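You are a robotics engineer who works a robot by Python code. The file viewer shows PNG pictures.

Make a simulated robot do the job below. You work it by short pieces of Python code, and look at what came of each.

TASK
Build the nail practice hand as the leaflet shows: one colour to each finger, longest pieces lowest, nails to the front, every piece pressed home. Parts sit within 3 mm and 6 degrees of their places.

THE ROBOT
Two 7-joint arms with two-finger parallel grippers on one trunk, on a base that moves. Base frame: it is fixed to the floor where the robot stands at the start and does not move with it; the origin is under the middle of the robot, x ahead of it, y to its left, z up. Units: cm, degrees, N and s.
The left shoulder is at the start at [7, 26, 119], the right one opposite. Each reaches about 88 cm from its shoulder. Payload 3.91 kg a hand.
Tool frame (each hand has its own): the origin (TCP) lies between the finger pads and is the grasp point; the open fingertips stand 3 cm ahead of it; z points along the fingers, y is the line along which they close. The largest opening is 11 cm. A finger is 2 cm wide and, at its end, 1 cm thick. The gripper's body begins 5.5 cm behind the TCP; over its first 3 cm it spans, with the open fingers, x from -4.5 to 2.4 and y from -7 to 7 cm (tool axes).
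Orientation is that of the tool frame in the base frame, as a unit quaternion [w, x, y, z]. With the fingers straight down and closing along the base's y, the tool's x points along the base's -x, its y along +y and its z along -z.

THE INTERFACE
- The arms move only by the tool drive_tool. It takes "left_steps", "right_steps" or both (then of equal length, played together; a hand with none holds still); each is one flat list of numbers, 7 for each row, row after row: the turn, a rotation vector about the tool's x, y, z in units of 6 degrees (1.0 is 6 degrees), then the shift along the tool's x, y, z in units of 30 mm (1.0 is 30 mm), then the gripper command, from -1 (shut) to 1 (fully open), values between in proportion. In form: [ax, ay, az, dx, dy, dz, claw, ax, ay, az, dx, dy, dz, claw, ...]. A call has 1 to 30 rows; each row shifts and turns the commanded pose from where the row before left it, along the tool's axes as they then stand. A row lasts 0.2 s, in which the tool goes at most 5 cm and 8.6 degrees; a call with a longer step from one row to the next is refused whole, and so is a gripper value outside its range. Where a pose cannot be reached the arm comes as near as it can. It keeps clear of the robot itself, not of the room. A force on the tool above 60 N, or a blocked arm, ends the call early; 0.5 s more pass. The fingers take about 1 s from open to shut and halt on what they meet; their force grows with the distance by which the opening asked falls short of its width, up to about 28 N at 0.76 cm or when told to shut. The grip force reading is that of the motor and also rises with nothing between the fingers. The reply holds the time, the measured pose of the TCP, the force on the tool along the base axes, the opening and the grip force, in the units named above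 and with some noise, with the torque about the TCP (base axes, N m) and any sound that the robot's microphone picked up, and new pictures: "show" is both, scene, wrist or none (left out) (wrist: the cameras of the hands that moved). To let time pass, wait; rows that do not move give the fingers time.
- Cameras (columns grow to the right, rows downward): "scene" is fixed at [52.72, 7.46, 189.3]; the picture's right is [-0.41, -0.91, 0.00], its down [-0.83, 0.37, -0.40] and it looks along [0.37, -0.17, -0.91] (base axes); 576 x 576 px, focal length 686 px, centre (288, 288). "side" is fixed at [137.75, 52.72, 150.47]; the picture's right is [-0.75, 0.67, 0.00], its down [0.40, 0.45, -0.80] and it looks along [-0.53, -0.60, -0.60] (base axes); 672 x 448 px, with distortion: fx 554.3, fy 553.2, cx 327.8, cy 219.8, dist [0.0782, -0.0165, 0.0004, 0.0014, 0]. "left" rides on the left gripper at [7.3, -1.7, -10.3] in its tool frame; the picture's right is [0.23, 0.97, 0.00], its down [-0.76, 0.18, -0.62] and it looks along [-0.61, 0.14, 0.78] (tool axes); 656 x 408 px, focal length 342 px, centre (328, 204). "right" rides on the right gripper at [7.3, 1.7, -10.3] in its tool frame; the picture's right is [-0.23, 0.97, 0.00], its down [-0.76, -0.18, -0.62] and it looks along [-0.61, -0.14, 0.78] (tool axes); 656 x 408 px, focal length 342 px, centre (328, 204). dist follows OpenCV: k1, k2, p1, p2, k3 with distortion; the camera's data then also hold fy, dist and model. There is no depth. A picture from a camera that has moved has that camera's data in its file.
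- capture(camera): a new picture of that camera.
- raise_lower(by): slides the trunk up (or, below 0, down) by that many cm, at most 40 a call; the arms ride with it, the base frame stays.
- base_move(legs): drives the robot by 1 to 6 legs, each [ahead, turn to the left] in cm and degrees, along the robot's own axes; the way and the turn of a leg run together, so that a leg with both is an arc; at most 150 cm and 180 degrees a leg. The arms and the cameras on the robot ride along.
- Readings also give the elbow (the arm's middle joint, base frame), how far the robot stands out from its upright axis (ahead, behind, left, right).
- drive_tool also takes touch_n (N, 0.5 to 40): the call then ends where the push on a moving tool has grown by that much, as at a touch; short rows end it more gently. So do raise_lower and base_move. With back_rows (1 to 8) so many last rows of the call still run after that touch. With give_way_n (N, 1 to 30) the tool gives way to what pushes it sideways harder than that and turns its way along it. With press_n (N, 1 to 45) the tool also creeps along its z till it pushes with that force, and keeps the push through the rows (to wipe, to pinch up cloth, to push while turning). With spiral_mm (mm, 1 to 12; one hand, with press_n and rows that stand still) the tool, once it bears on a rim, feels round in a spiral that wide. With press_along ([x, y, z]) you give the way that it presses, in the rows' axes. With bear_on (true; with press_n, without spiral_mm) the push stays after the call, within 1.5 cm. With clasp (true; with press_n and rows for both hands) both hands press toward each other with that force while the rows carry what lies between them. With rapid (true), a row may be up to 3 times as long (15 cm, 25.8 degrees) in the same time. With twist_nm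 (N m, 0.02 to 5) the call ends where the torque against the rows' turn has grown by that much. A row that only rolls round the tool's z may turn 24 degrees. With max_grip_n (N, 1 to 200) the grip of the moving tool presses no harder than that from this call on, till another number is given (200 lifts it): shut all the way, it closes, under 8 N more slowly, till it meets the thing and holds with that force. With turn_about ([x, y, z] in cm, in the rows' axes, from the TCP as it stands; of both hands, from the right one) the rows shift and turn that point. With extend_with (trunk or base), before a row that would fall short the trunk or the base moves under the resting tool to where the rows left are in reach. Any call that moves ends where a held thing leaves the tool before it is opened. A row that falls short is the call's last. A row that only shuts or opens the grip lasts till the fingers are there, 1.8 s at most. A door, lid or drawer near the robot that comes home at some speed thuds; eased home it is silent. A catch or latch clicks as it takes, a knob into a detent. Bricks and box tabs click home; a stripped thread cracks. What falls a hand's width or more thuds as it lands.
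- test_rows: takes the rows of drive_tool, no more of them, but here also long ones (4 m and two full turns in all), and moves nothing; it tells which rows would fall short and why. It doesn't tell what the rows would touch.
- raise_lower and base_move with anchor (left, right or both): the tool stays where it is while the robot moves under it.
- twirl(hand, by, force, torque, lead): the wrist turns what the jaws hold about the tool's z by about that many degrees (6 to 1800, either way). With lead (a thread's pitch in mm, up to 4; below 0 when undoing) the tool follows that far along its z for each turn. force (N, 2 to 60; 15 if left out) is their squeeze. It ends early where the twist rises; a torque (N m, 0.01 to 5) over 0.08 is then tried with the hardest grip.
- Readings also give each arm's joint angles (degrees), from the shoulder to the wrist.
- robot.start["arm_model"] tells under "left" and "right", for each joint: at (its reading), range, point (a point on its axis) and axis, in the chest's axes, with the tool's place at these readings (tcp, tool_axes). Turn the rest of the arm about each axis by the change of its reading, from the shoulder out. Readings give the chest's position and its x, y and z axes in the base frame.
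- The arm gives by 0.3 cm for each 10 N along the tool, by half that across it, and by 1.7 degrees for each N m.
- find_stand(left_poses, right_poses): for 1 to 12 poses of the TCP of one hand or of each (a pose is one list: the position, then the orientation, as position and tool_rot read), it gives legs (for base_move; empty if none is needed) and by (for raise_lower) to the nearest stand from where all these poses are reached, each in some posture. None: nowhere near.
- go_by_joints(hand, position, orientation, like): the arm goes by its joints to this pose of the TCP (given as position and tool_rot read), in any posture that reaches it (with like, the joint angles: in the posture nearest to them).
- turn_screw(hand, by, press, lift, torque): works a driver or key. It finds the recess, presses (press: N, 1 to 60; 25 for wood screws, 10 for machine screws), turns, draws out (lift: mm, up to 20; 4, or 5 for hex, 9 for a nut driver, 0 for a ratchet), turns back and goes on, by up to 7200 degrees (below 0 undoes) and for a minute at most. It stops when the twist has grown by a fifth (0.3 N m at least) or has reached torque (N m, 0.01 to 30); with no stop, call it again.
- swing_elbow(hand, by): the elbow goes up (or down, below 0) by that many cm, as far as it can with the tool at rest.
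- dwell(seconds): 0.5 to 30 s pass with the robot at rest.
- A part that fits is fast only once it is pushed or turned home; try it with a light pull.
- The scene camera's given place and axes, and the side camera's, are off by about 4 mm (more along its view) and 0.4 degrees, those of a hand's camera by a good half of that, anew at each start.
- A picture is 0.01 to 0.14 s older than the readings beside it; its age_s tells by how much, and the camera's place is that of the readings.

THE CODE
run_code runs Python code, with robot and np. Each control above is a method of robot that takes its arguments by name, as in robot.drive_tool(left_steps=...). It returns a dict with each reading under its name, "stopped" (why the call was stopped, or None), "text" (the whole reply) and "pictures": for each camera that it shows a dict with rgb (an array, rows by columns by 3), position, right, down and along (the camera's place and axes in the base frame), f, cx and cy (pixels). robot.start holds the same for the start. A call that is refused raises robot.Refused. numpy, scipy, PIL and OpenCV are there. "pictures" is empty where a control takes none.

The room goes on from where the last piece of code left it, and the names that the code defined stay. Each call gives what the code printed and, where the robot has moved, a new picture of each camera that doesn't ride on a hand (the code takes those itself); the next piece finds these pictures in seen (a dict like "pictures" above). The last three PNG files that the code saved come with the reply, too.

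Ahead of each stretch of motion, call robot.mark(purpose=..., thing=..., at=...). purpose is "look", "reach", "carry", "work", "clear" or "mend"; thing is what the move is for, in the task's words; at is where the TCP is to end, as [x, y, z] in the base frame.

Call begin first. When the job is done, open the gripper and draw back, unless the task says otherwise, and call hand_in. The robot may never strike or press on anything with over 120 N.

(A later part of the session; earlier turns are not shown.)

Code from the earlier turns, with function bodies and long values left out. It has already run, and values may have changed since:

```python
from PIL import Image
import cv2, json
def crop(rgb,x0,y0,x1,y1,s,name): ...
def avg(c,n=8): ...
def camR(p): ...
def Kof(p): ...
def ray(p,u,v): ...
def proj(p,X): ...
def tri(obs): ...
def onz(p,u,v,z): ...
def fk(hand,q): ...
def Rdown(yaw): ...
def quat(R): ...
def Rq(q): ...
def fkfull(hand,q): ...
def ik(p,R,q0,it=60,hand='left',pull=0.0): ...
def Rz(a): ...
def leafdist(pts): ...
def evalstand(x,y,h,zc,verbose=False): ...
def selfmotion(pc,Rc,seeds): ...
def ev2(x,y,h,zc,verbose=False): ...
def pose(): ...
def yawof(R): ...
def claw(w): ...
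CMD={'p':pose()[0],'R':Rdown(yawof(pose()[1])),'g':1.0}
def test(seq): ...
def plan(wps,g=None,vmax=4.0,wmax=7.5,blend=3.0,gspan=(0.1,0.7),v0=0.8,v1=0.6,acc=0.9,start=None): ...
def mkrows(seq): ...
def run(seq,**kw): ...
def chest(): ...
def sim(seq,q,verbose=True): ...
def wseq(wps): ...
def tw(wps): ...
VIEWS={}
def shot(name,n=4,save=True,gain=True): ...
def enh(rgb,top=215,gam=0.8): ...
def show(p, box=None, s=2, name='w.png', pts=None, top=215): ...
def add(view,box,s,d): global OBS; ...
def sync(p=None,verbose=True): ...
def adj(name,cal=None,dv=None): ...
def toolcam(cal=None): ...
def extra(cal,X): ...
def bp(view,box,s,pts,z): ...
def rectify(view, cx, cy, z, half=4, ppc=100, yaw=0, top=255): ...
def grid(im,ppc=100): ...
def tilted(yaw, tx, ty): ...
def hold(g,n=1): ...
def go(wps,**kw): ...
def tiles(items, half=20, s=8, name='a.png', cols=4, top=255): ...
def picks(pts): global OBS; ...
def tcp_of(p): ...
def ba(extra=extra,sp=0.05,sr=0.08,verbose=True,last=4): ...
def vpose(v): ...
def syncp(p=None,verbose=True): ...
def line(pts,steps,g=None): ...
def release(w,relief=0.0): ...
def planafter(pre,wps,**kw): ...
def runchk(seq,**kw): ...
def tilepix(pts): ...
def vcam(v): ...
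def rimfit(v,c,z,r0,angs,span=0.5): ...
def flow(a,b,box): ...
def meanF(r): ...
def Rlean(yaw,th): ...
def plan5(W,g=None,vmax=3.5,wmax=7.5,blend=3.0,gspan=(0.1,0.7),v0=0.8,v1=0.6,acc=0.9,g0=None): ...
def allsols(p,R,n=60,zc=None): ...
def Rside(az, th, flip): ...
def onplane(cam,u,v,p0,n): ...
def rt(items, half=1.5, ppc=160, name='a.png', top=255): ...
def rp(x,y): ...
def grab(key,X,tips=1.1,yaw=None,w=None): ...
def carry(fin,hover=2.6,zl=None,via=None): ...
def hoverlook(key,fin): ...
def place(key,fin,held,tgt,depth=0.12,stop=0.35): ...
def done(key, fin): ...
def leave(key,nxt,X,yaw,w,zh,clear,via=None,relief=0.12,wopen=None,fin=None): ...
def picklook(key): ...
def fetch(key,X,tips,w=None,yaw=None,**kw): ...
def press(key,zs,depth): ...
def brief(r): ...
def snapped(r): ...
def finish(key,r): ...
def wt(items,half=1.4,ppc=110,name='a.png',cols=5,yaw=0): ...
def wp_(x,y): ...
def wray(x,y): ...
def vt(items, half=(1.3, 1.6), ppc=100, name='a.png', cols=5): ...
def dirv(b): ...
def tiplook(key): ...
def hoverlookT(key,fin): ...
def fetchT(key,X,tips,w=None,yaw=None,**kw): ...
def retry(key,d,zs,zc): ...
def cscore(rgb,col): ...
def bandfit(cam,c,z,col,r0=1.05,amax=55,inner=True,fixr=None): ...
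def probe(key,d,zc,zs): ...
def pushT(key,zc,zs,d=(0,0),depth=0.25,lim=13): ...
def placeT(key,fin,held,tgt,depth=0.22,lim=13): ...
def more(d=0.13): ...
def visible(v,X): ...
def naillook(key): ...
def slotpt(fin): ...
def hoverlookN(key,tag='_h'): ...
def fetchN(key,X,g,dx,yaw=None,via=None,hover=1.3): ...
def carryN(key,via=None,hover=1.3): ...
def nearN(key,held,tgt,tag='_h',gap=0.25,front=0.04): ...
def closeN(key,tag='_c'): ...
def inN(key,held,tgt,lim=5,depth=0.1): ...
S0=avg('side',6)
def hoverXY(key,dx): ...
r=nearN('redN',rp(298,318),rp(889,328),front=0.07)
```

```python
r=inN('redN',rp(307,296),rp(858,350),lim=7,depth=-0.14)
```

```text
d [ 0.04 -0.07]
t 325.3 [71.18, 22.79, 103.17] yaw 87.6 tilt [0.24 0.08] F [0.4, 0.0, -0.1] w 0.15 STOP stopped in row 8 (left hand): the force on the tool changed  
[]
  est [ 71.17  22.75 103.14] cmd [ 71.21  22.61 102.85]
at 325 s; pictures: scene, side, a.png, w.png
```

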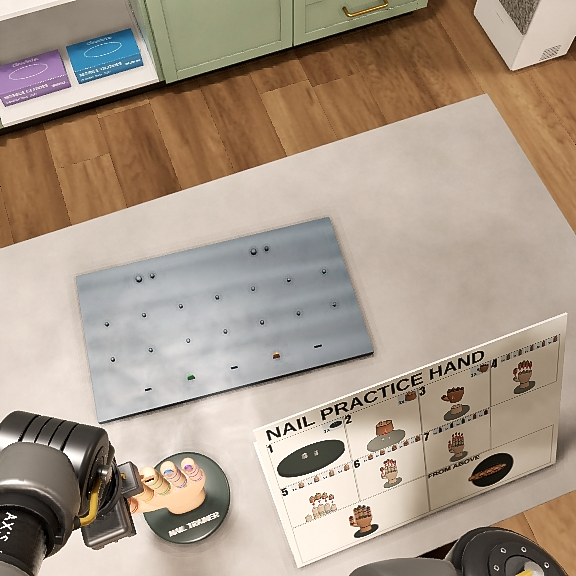

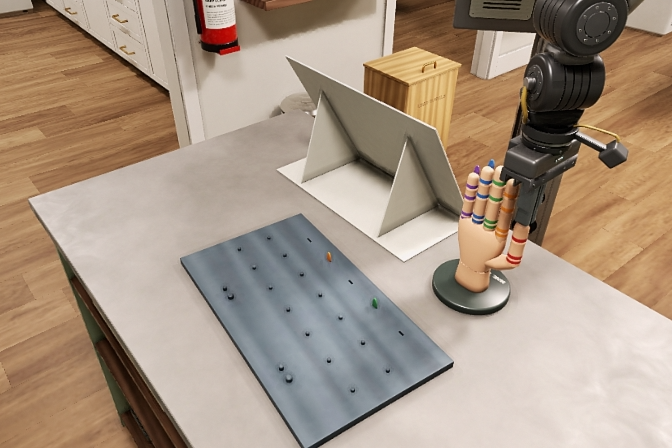

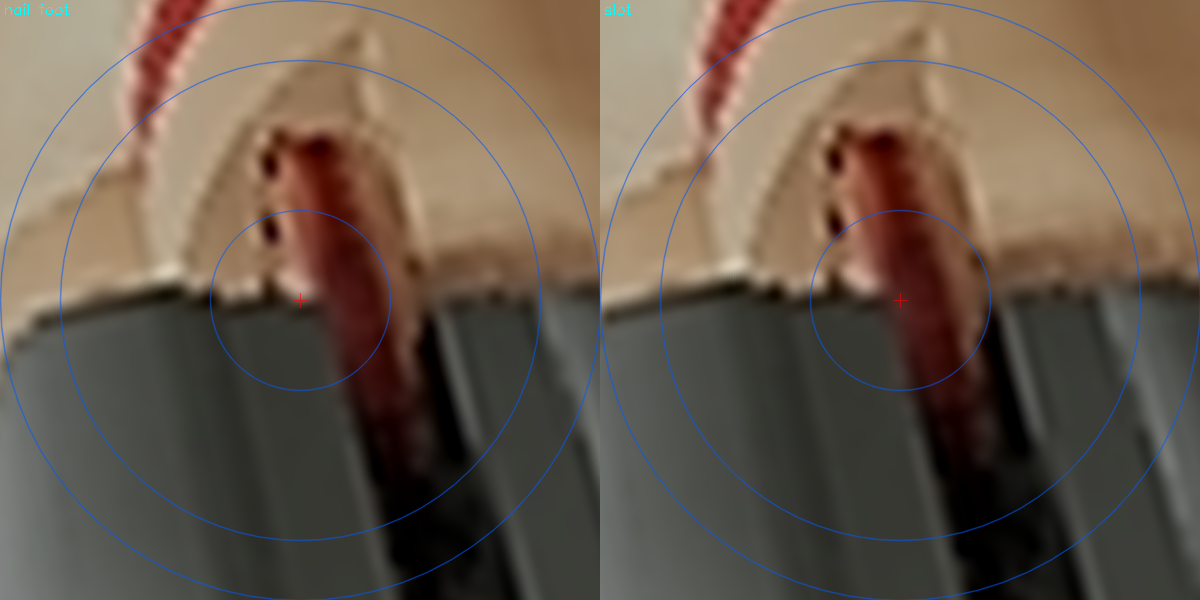

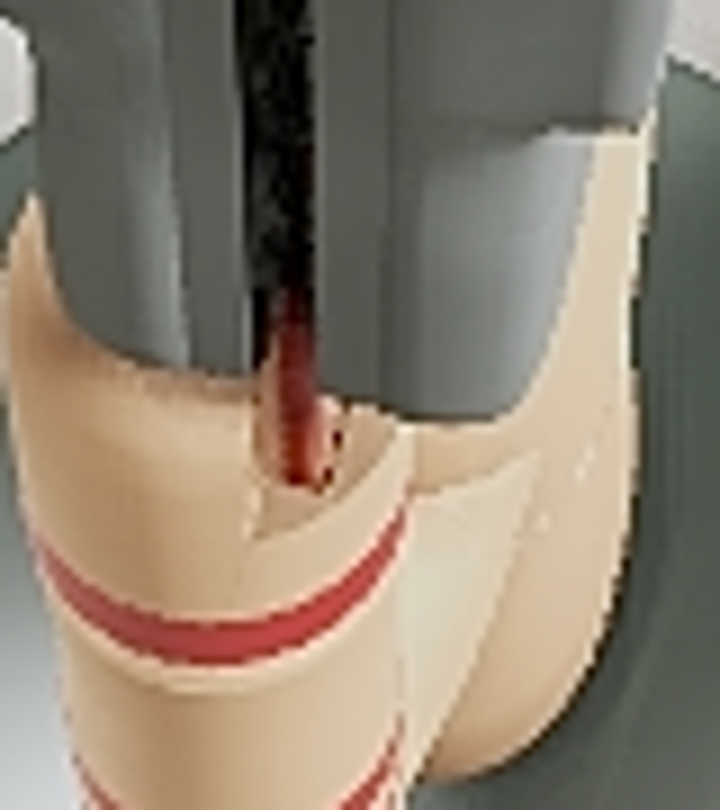

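```python
CMD['p'][2]=103.12
seq=line([CMD['p']-[0,0,0.33]],[3]);seq+=[seq[-1]]*2
r=run(seq,touch_n=12);print(meanF(r));closeN('redN','_e')
```

```text
t 326.4 [71.17, 22.84, 103.14] yaw 87.7 tilt [0.33 0.32] F [-0.3, 1.7, 7.2] w 0.15  
['left_mean force: [0.39, 1.08, 7.75]']
  est [ 71.17  22.82 103.17] cmd [ 71.21  22.61 102.79]
at 326 s; pictures: scene, side, a.png, w.png
```

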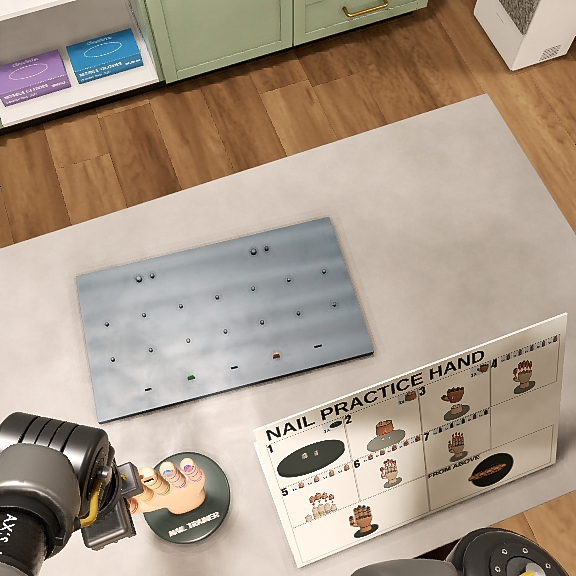

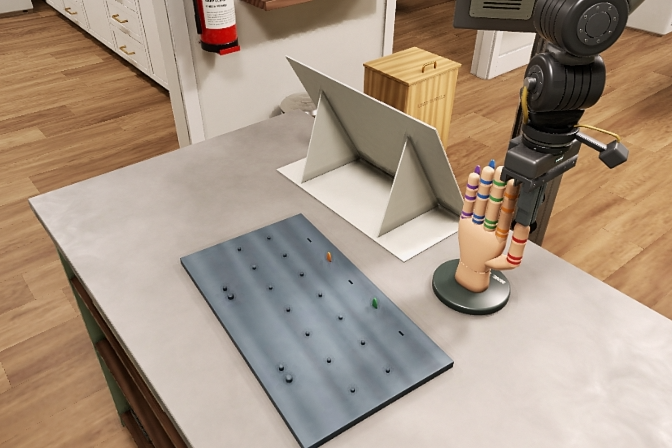

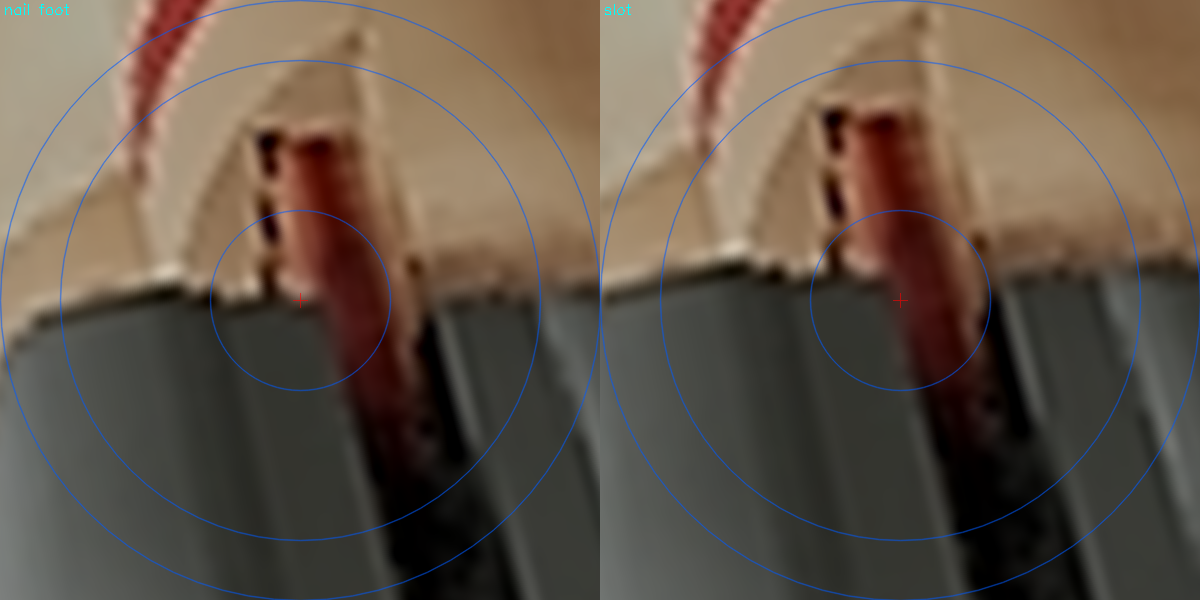

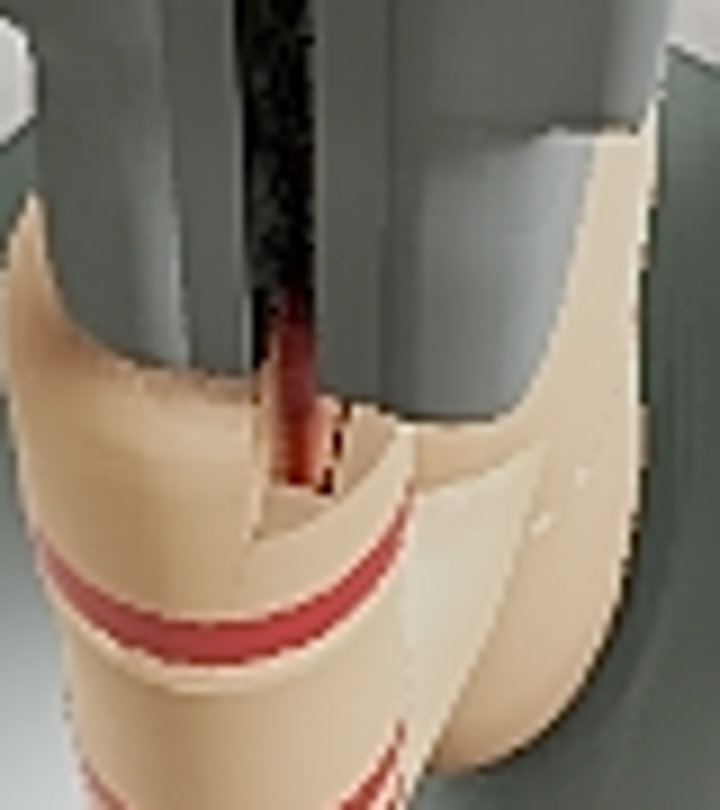

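```python
print(r['left_wrist_torque'],r['left_ft_force'])
S1=avg('side',10);S2=avg('scene',6)
def cr(p,box,s,top=255): return cv2.resize(enh(p['rgb'][box[1]:box[3],box[0]:box[2]],top,0.8),None,fx=s,fy=s,interpolation=cv2.INTER_CUBIC)
Image.fromarray(np.hstack([cr(S1,(450,140,570,310),6),cr(S0,(450,140,570,310),6)])).save('a.png')
T=[]
for v in ['purN_c','purN_e','bluN_c','bluN_d','redN_c','redN_e']:
    im=enh(np.rot90(VIEWS[v]['rgb'],2),215)[255:305,300:345];T.append(cv2.resize(im,None,fx=11,fy=11,interpolation=cv2.INTER_CUBIC))
Image.fromarray(np.vstack([np.hstack(T[0::2]),np.hstack(T[1::2])])).save('b.png')
```

```text
[0.03, -0.01, -0.01] [-0.3, 1.7, 7.2]
at 326 s; pictures: a.png, b.png
```

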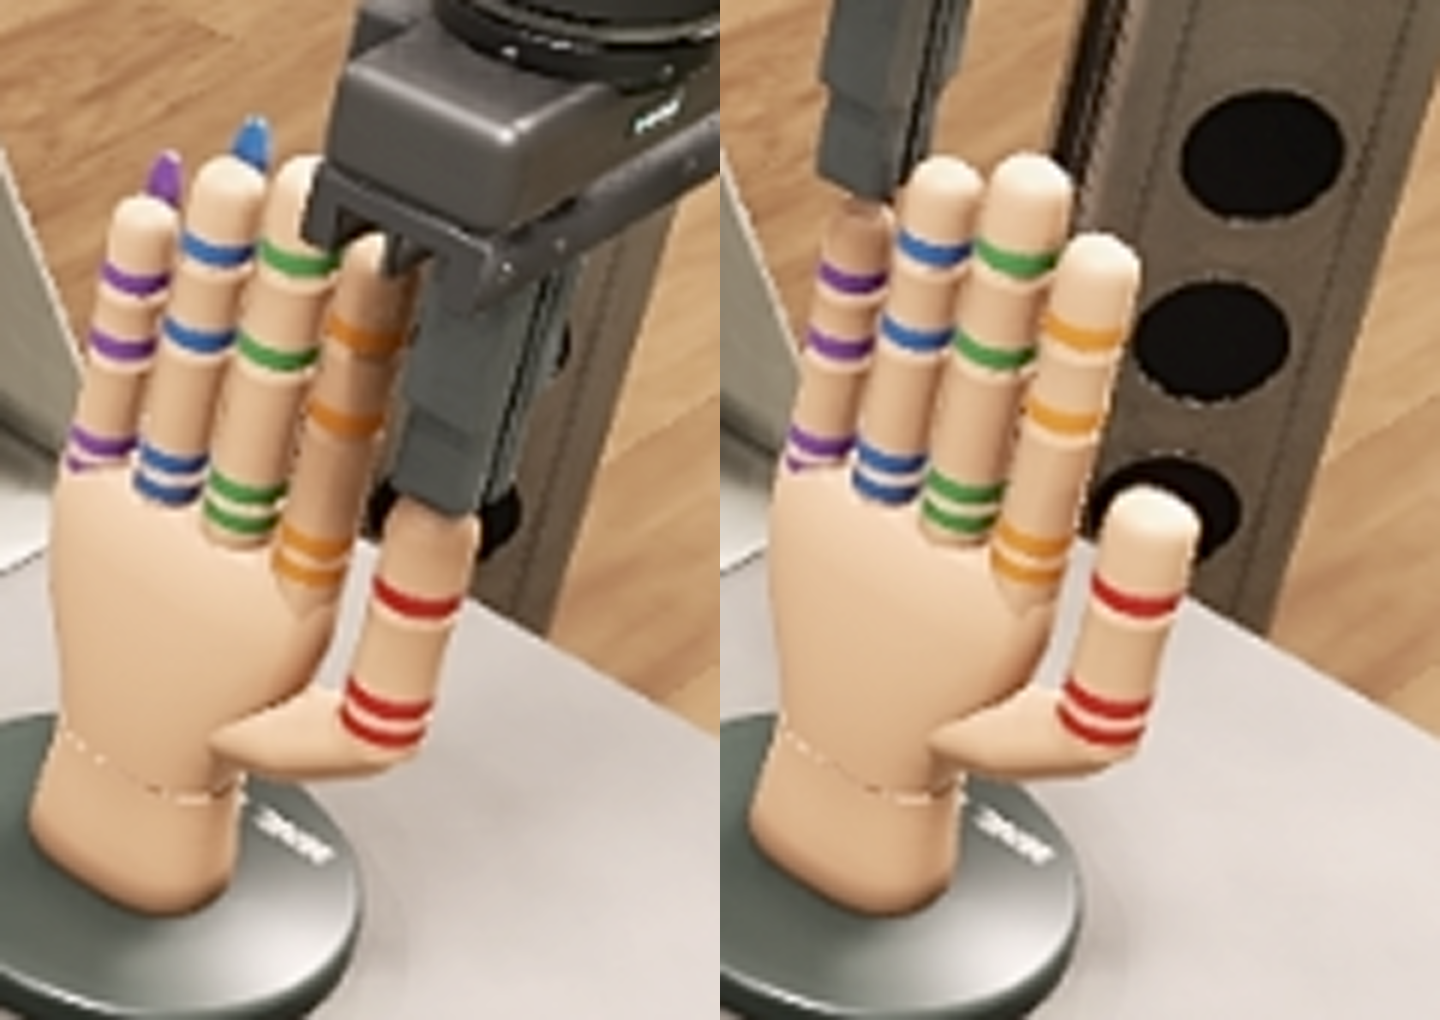

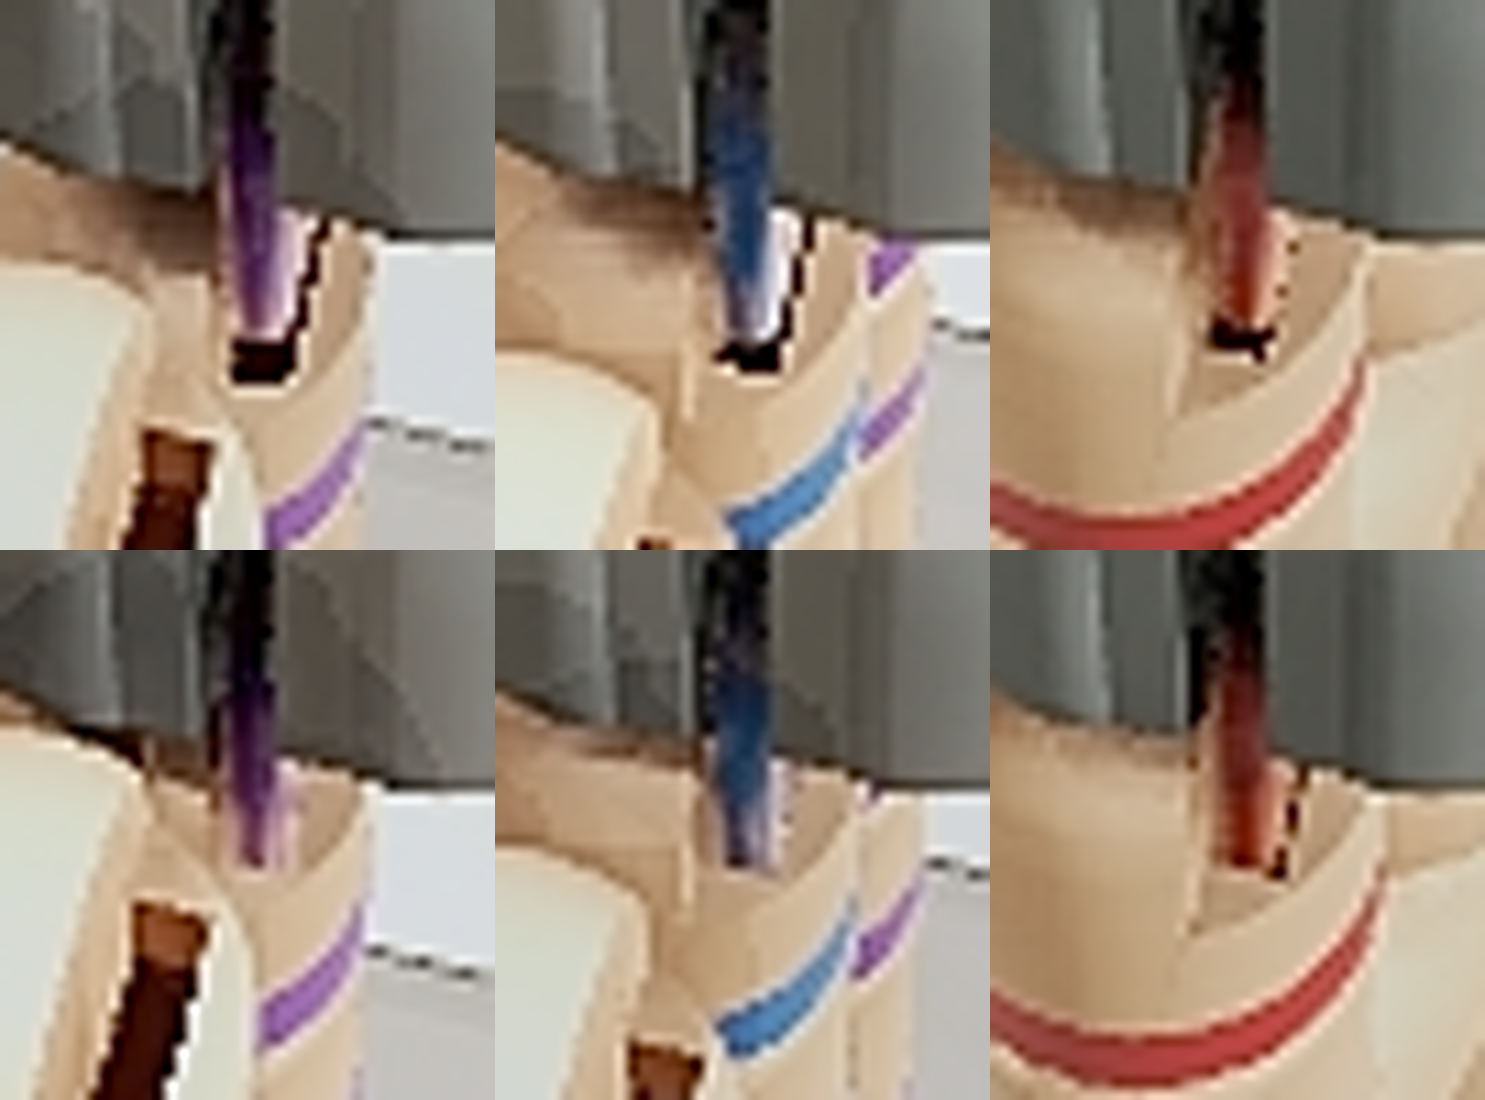

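```python
seq=line([CMD['p']+[-0.02,0.04,-0.15]],[2]);seq+=[seq[-1]]*2
r=run(seq);print(meanF(r),r['left_wrist_torque']);closeN('redN','_f')
```

```text
t 327.3 [71.12, 22.82, 103.01] yaw 87.6 tilt [0.5  0.48] F [0.3, 2.9, 13.0] w 0.15  
['left_mean force: [0.74, 2.71, 12.3]'] [0.08, -0.1, 0.02]
  est [ 71.13  22.82 103.12] cmd [ 71.19  22.65 102.64]
at 327 s; pictures: scene, side, a.png, w.png
```

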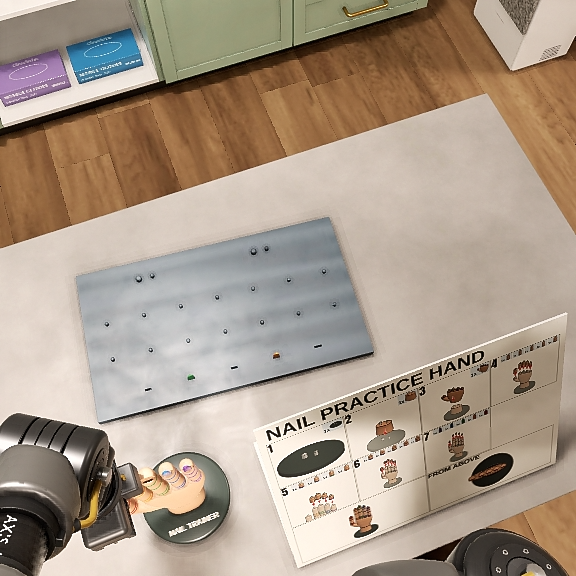

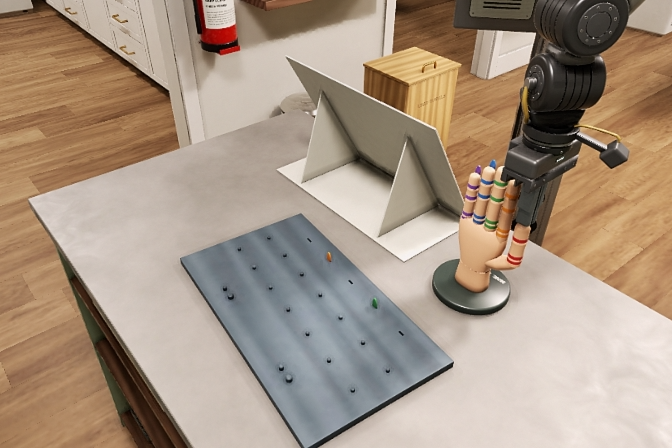

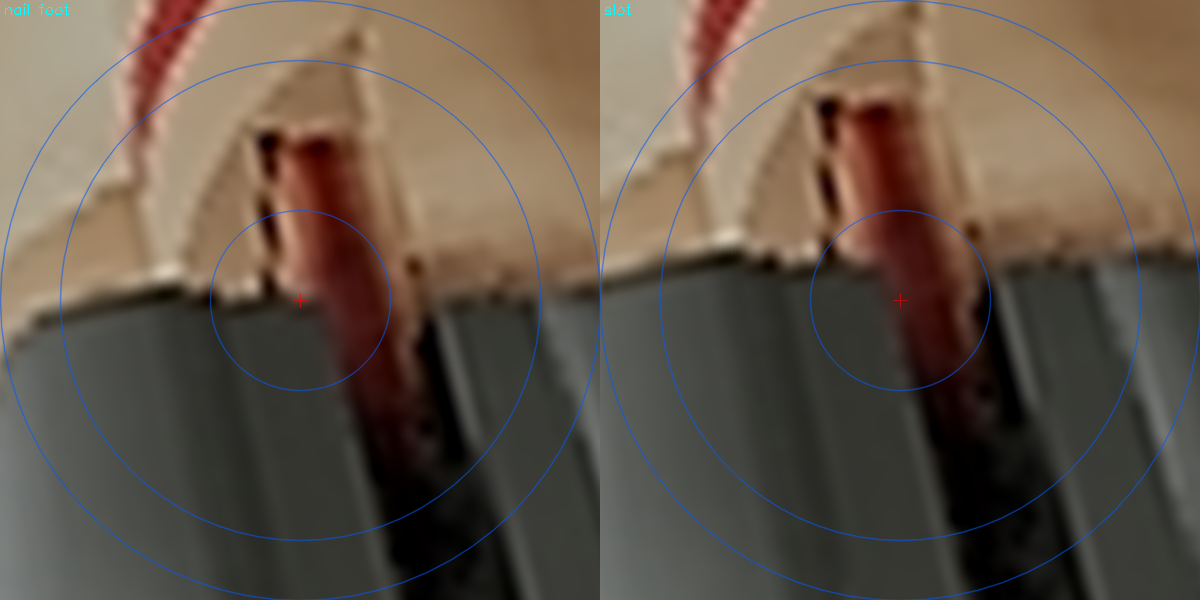

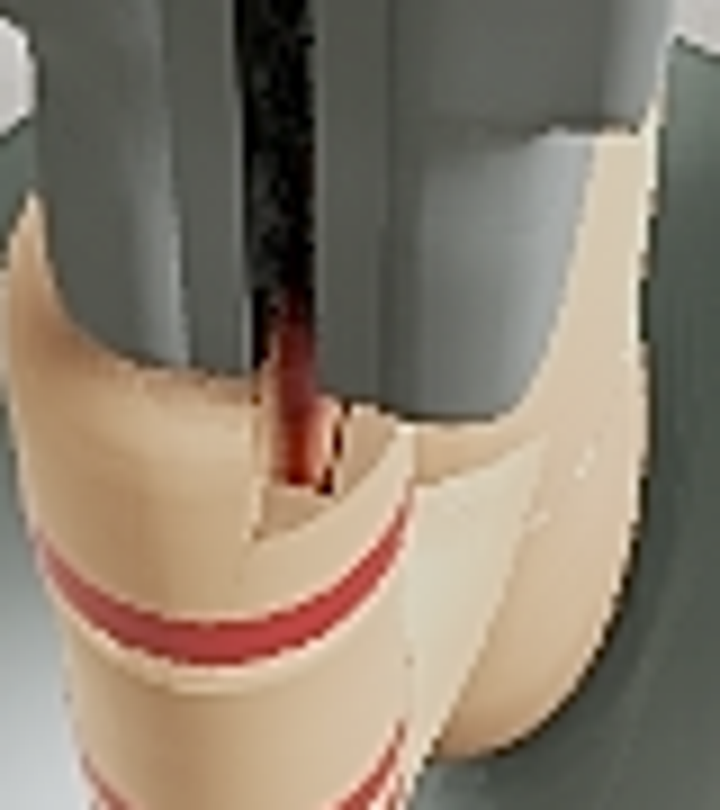

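```python
x,y=71.2,22.62
robot.mark(purpose='mend',thing='red nail, grip it higher',at=[x,y,103.35])
seq=line([(x,y,103.13)],[2])
R_,yw=CMD['R'].copy(),CMD['yaw']
seq+=[(np.array([x,y,103.13]),R_,claw(0.6),yw)]*2+[(np.array([x,y,103.25]),R_,claw(0.6),yw),(np.array([x,y,103.35]),R_,claw(0.6),yw),(np.array([x,y,103.35]),R_,claw(0.6),yw)]
r=run(seq);print(meanF(r));closeN('redN','_o')
```

```text
t 329.0 [71.13, 22.63, 103.35] yaw 87.7 tilt [0.25 0.24] F [1.0, -0.1, 0.1] w 0.69  
[]
  est [ 71.21  22.7  103.38] cmd [ 71.2   22.62 103.35]
at 329 s; pictures: scene, side, a.png, w.png
```

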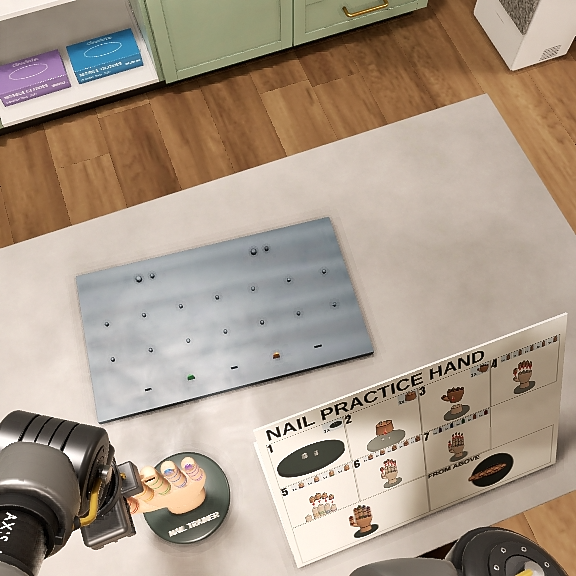

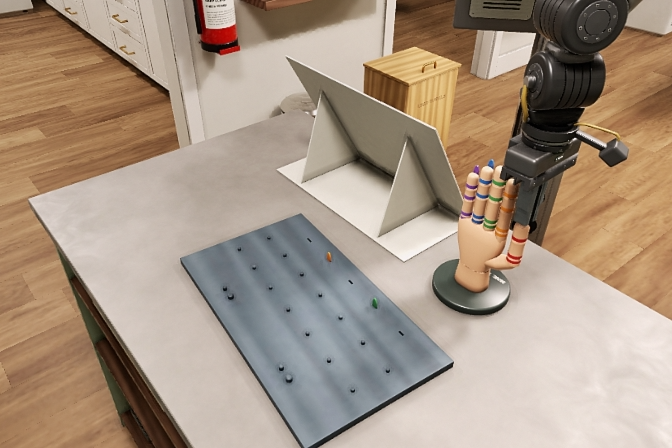

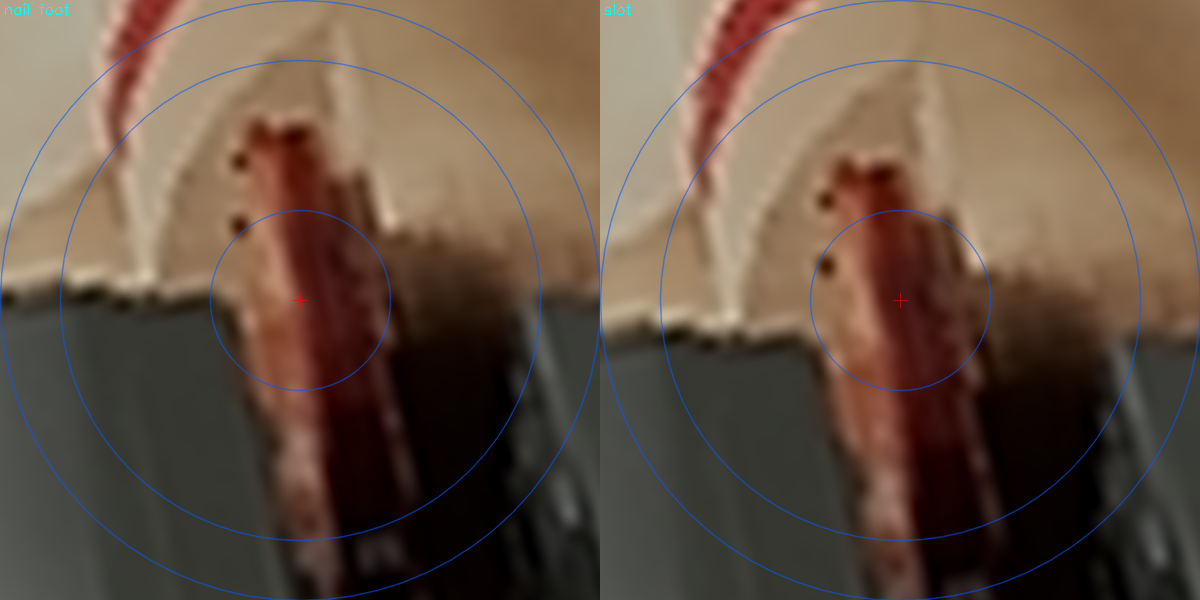

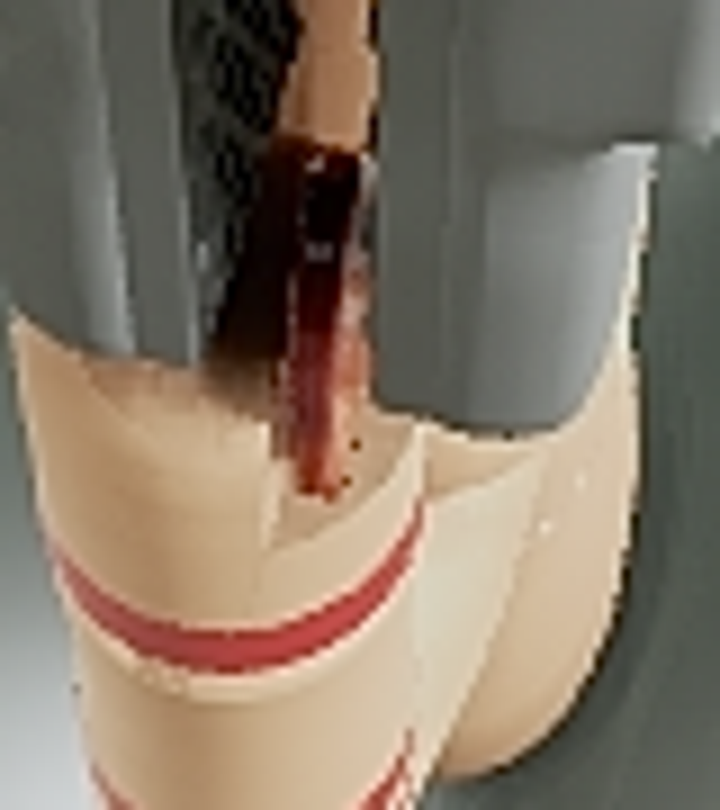

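```python
P=CMD['p']+[-0.07,0,0];R_,yw=CMD['R'].copy(),CMD['yaw']
r=run([(P,R_,CMD['g'],yw),(P,R_,-1.0,yw)]);print(meanF(r))
if 'heard' not in r['text'] and 0.05<r['left_gripper_width']<0.4:
    robot.mark(purpose='work',thing='press the red nail home',at=[float(P[0]),float(P[1]),103.15])
    seq=line([P-[0,0,0.45]],[4]);seq+=[seq[-1]]*2
    r=run(seq,touch_n=9);print(meanF(r),r['left_wrist_torque'])
closeN('redN','_p')
```

```text
t 329.7 [71.02, 22.78, 103.24] yaw 87.7 tilt [0.25 0.24] F [0.4, 1.2, -0.2] w 0.14  ['heard: snap']
['heard: snap']
  est [ 71.03  22.74 103.33] cmd [ 71.13  22.62 103.35]
at 330 s; pictures: scene, side, a.png, w.png
```

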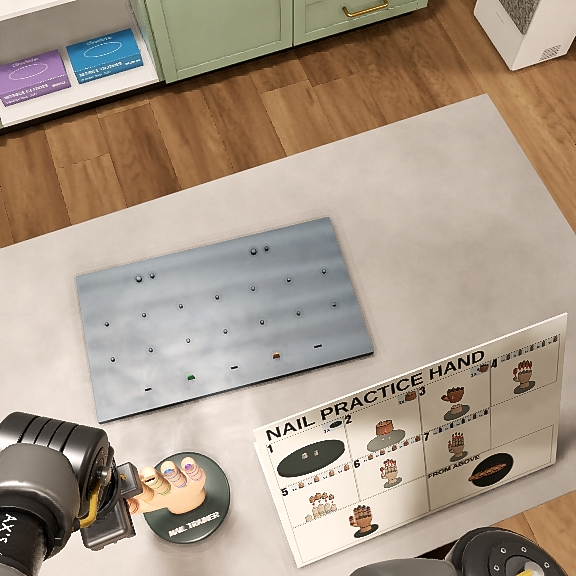

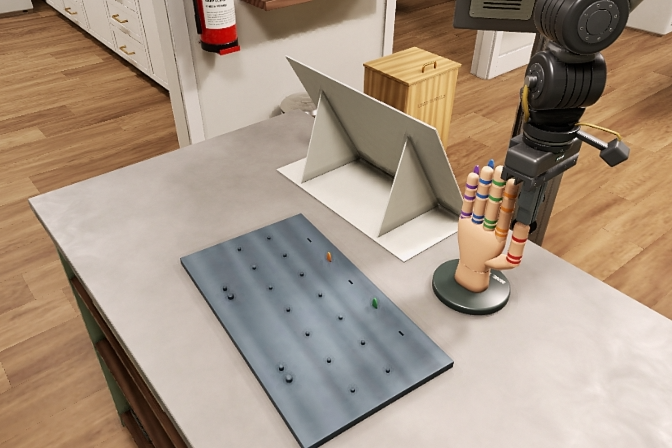

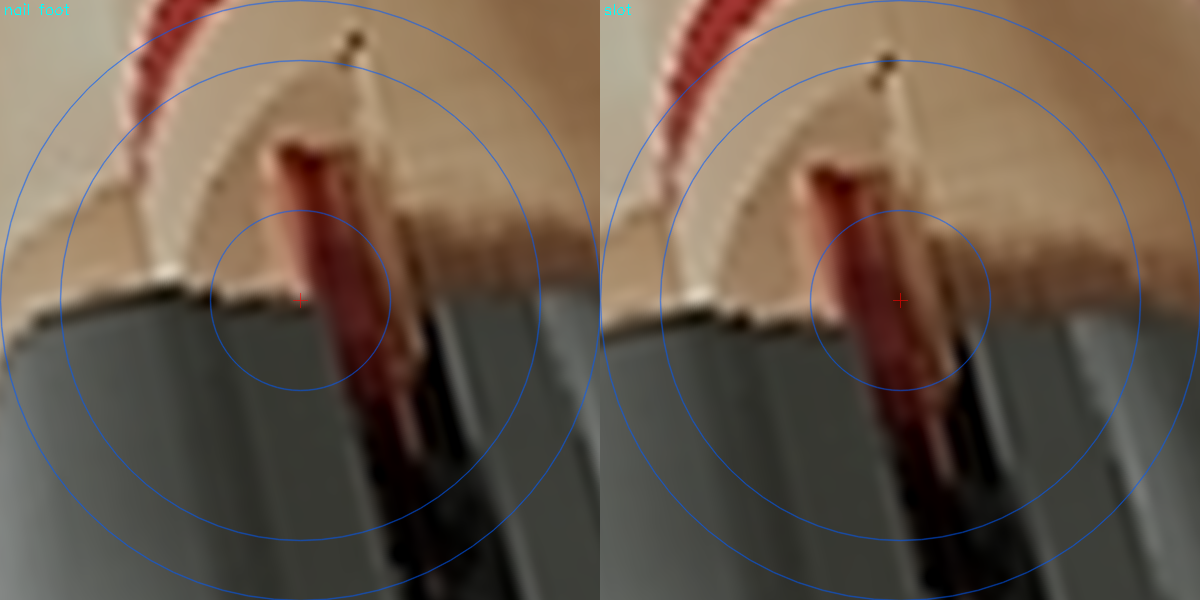

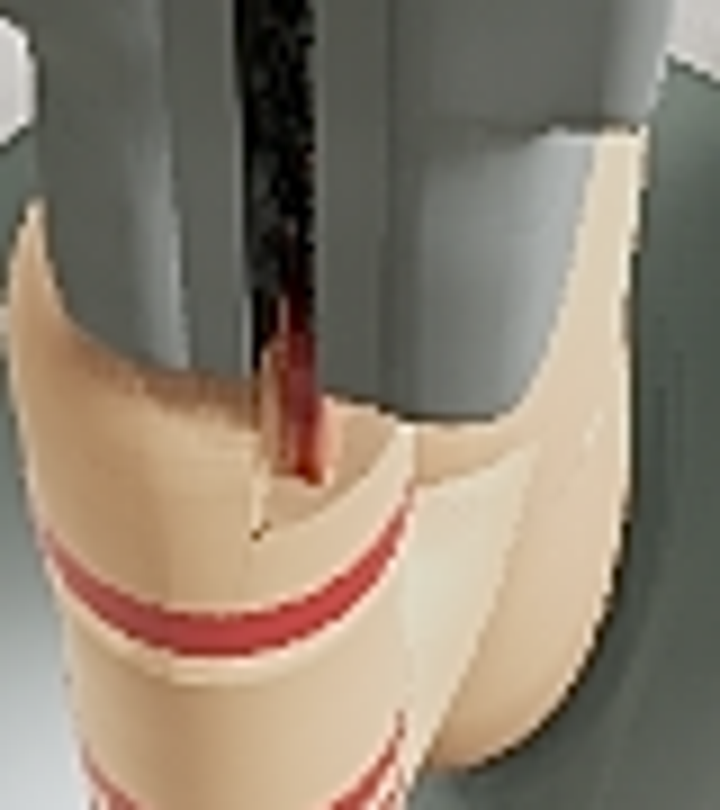

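```python
r=leave('redN','grnN',hoverXY('grnN',0.2),440.8,1.8,90.0,101.8,relief=0.0,via=(86,22.5,104.5,445))
if r: naillook('grnN')
```

```text
t 330.7 [70.93, 22.64, 103.26] yaw 87.7 tilt [0.09 0.24] F [-0.7, -0.4, -0.8] w 1.36  
t 333.8 [88.27, 9.22, 90.03] yaw 80.8 tilt [0.11 0.4 ] F [0.7, -1.0, 0.3] w 1.72  
  q [45.4, 100.2, -93.8, 94.7, -42.0, 3.3, 41.4] chest 131.31 elbow [74.67, 18.29, 133.59]
  est [88.24  9.2  90.14] yaw 80.57 tilt [0.14 0.38]
at 334 s; pictures: scene, side, a.png, w.png
```

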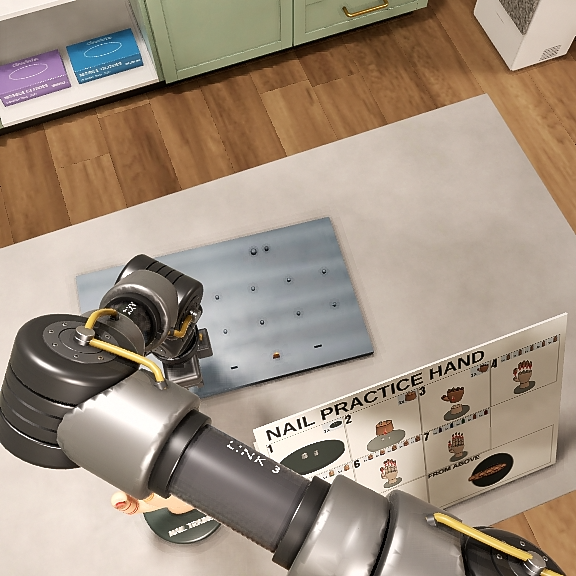

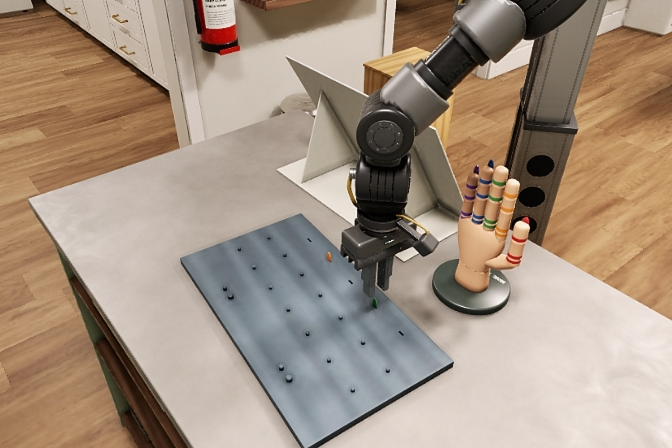

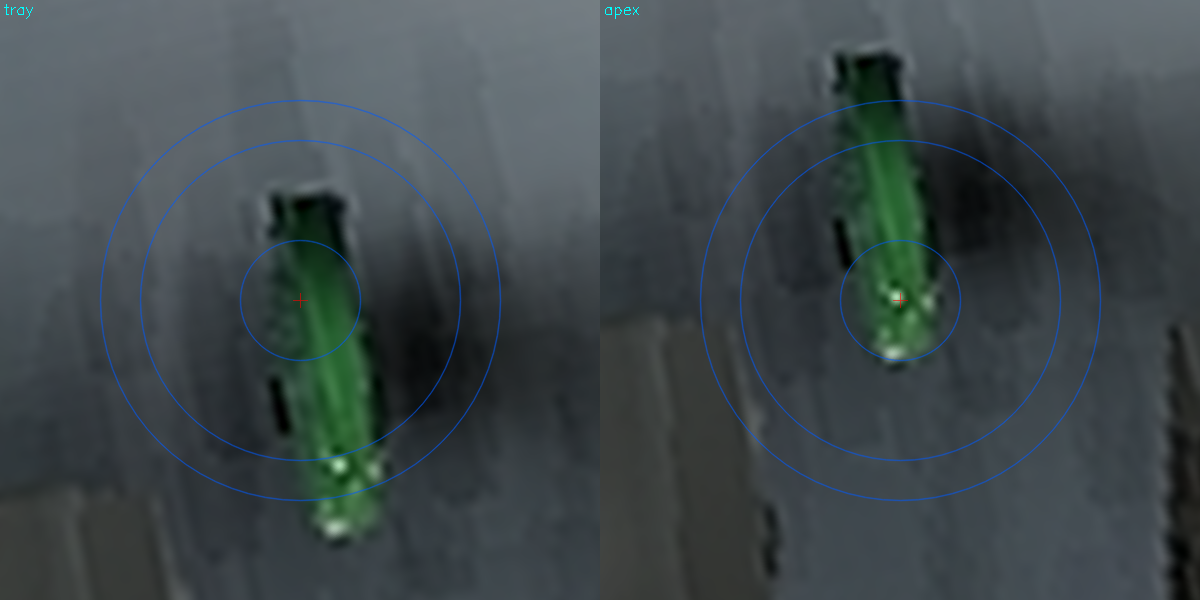

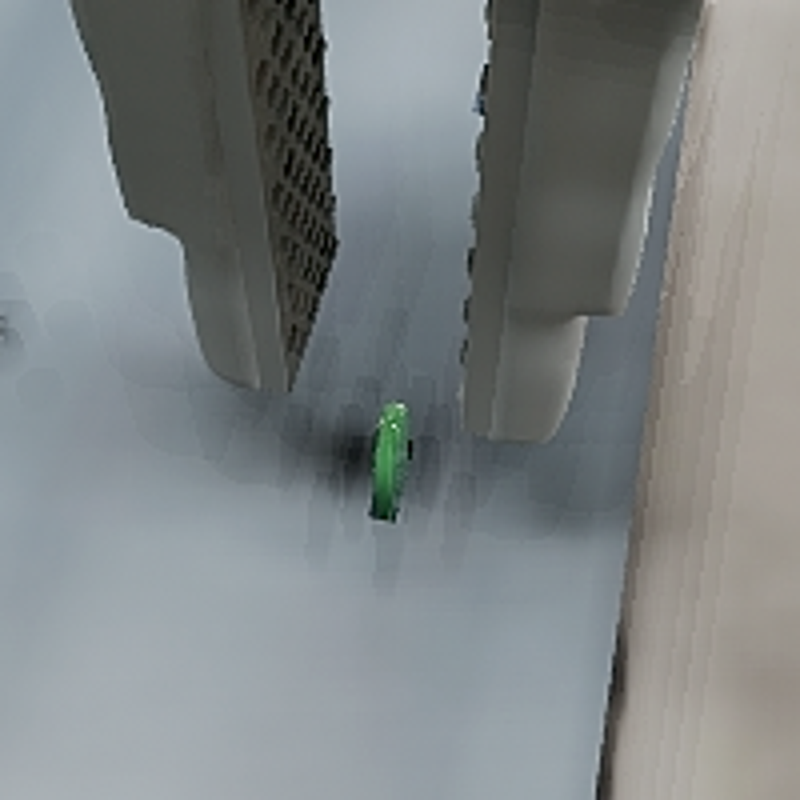

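```python
r=fetchN('grnN',rp(306,315),0.5,0.2,via=(84,17.5,113.8,446))
```

```text
t 335.5 [88.18, 9.19, 87.35] yaw 80.7 tilt [-0.05  0.41] F [-1.9, -0.8, -0.1] w 0.16  
  q [43.8, 96.9, -96.3, 91.7, -38.0, 3.4, 41.8] chest 131.3 elbow [75.56, 16.82, 132.2]
  held {'key': 'grnN', 'foot': np.float64(4.1846921990378405), 'top': np.float64(2.4346921990378405), 'w': 0.16}
28.4
t 338.9 [70.97, 17.37, 113.21] yaw 87.6 tilt [0.25 0.24] F [-0.2, 0.5, -0.7] w 0.16  
  q [56.6, 145.3, -78.3, 131.3, -65.4, 14.1, 44.5] chest 131.46 elbow [50.98, 27.67, 148.63]
  est [ 71.1   17.38 113.2 ] yaw 87.46 tilt [0.27 0.18]
at 339 s; pictures: scene, side, a.png, w.png
```

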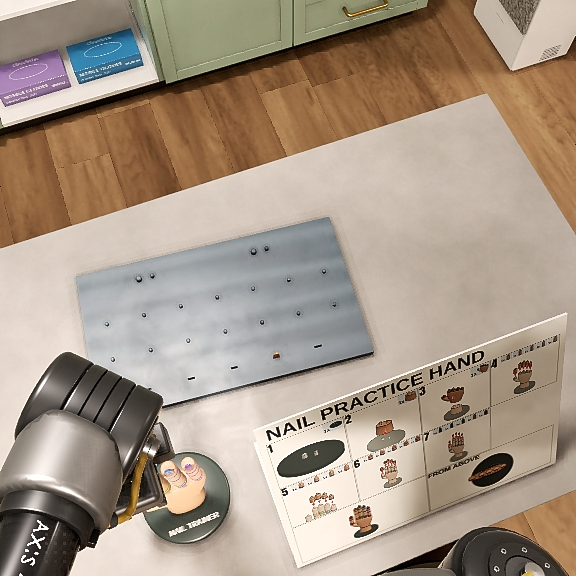

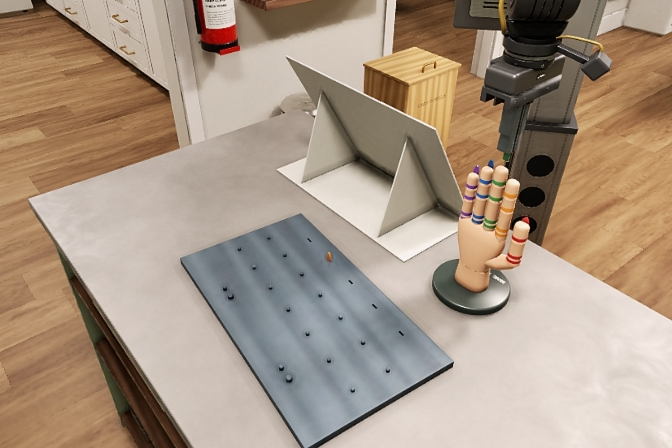

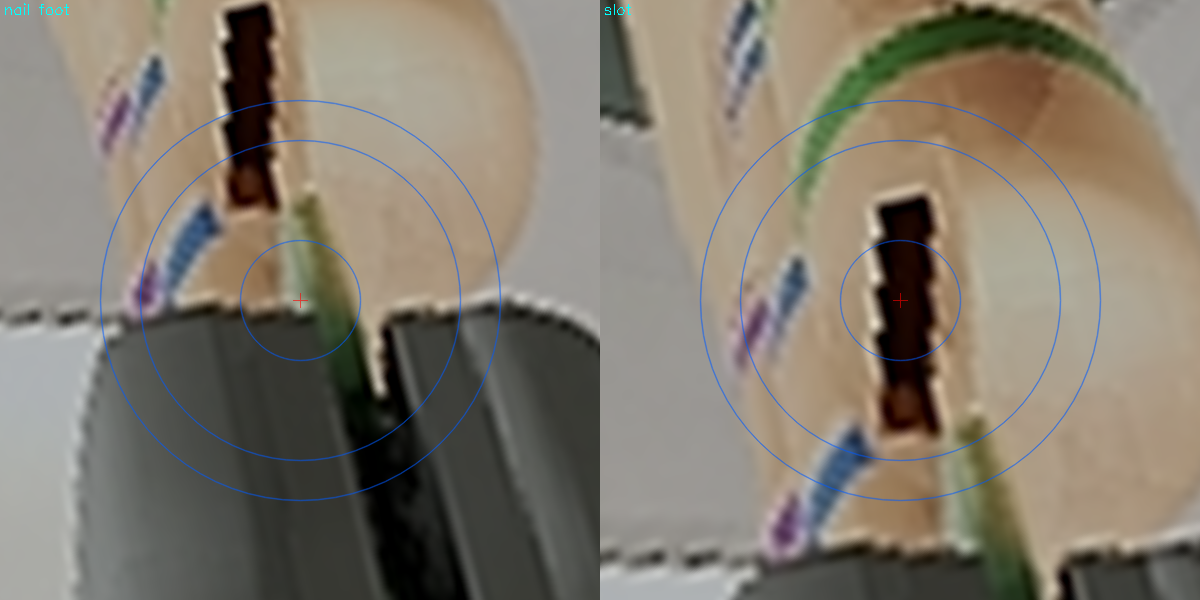

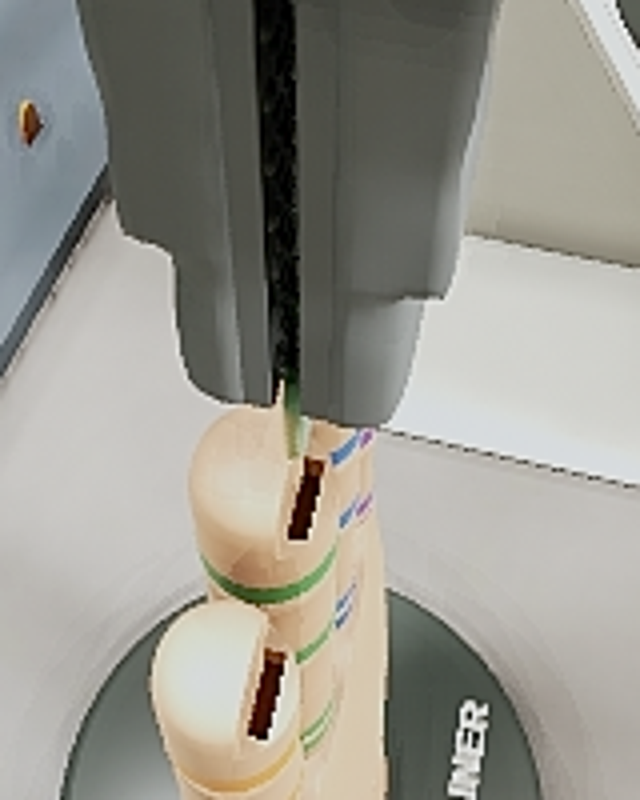

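```python
r=nearN('grnN',rp(297,304),rp(907,319),front=0.07)
```

```text
goal [71.05 17.36] seat 110.32 [ 0.18 -0.03  4.73]
t 340.4 [70.93, 17.39, 110.98] yaw 87.6 tilt [0.25 0.24] F [0.3, -1.3, 0.8] w 0.16  
  est [ 71.04  17.42 111.07] cmd [ 71.05  17.36 111.12]
at 340 s; pictures: scene, side, a.png, w.png
```

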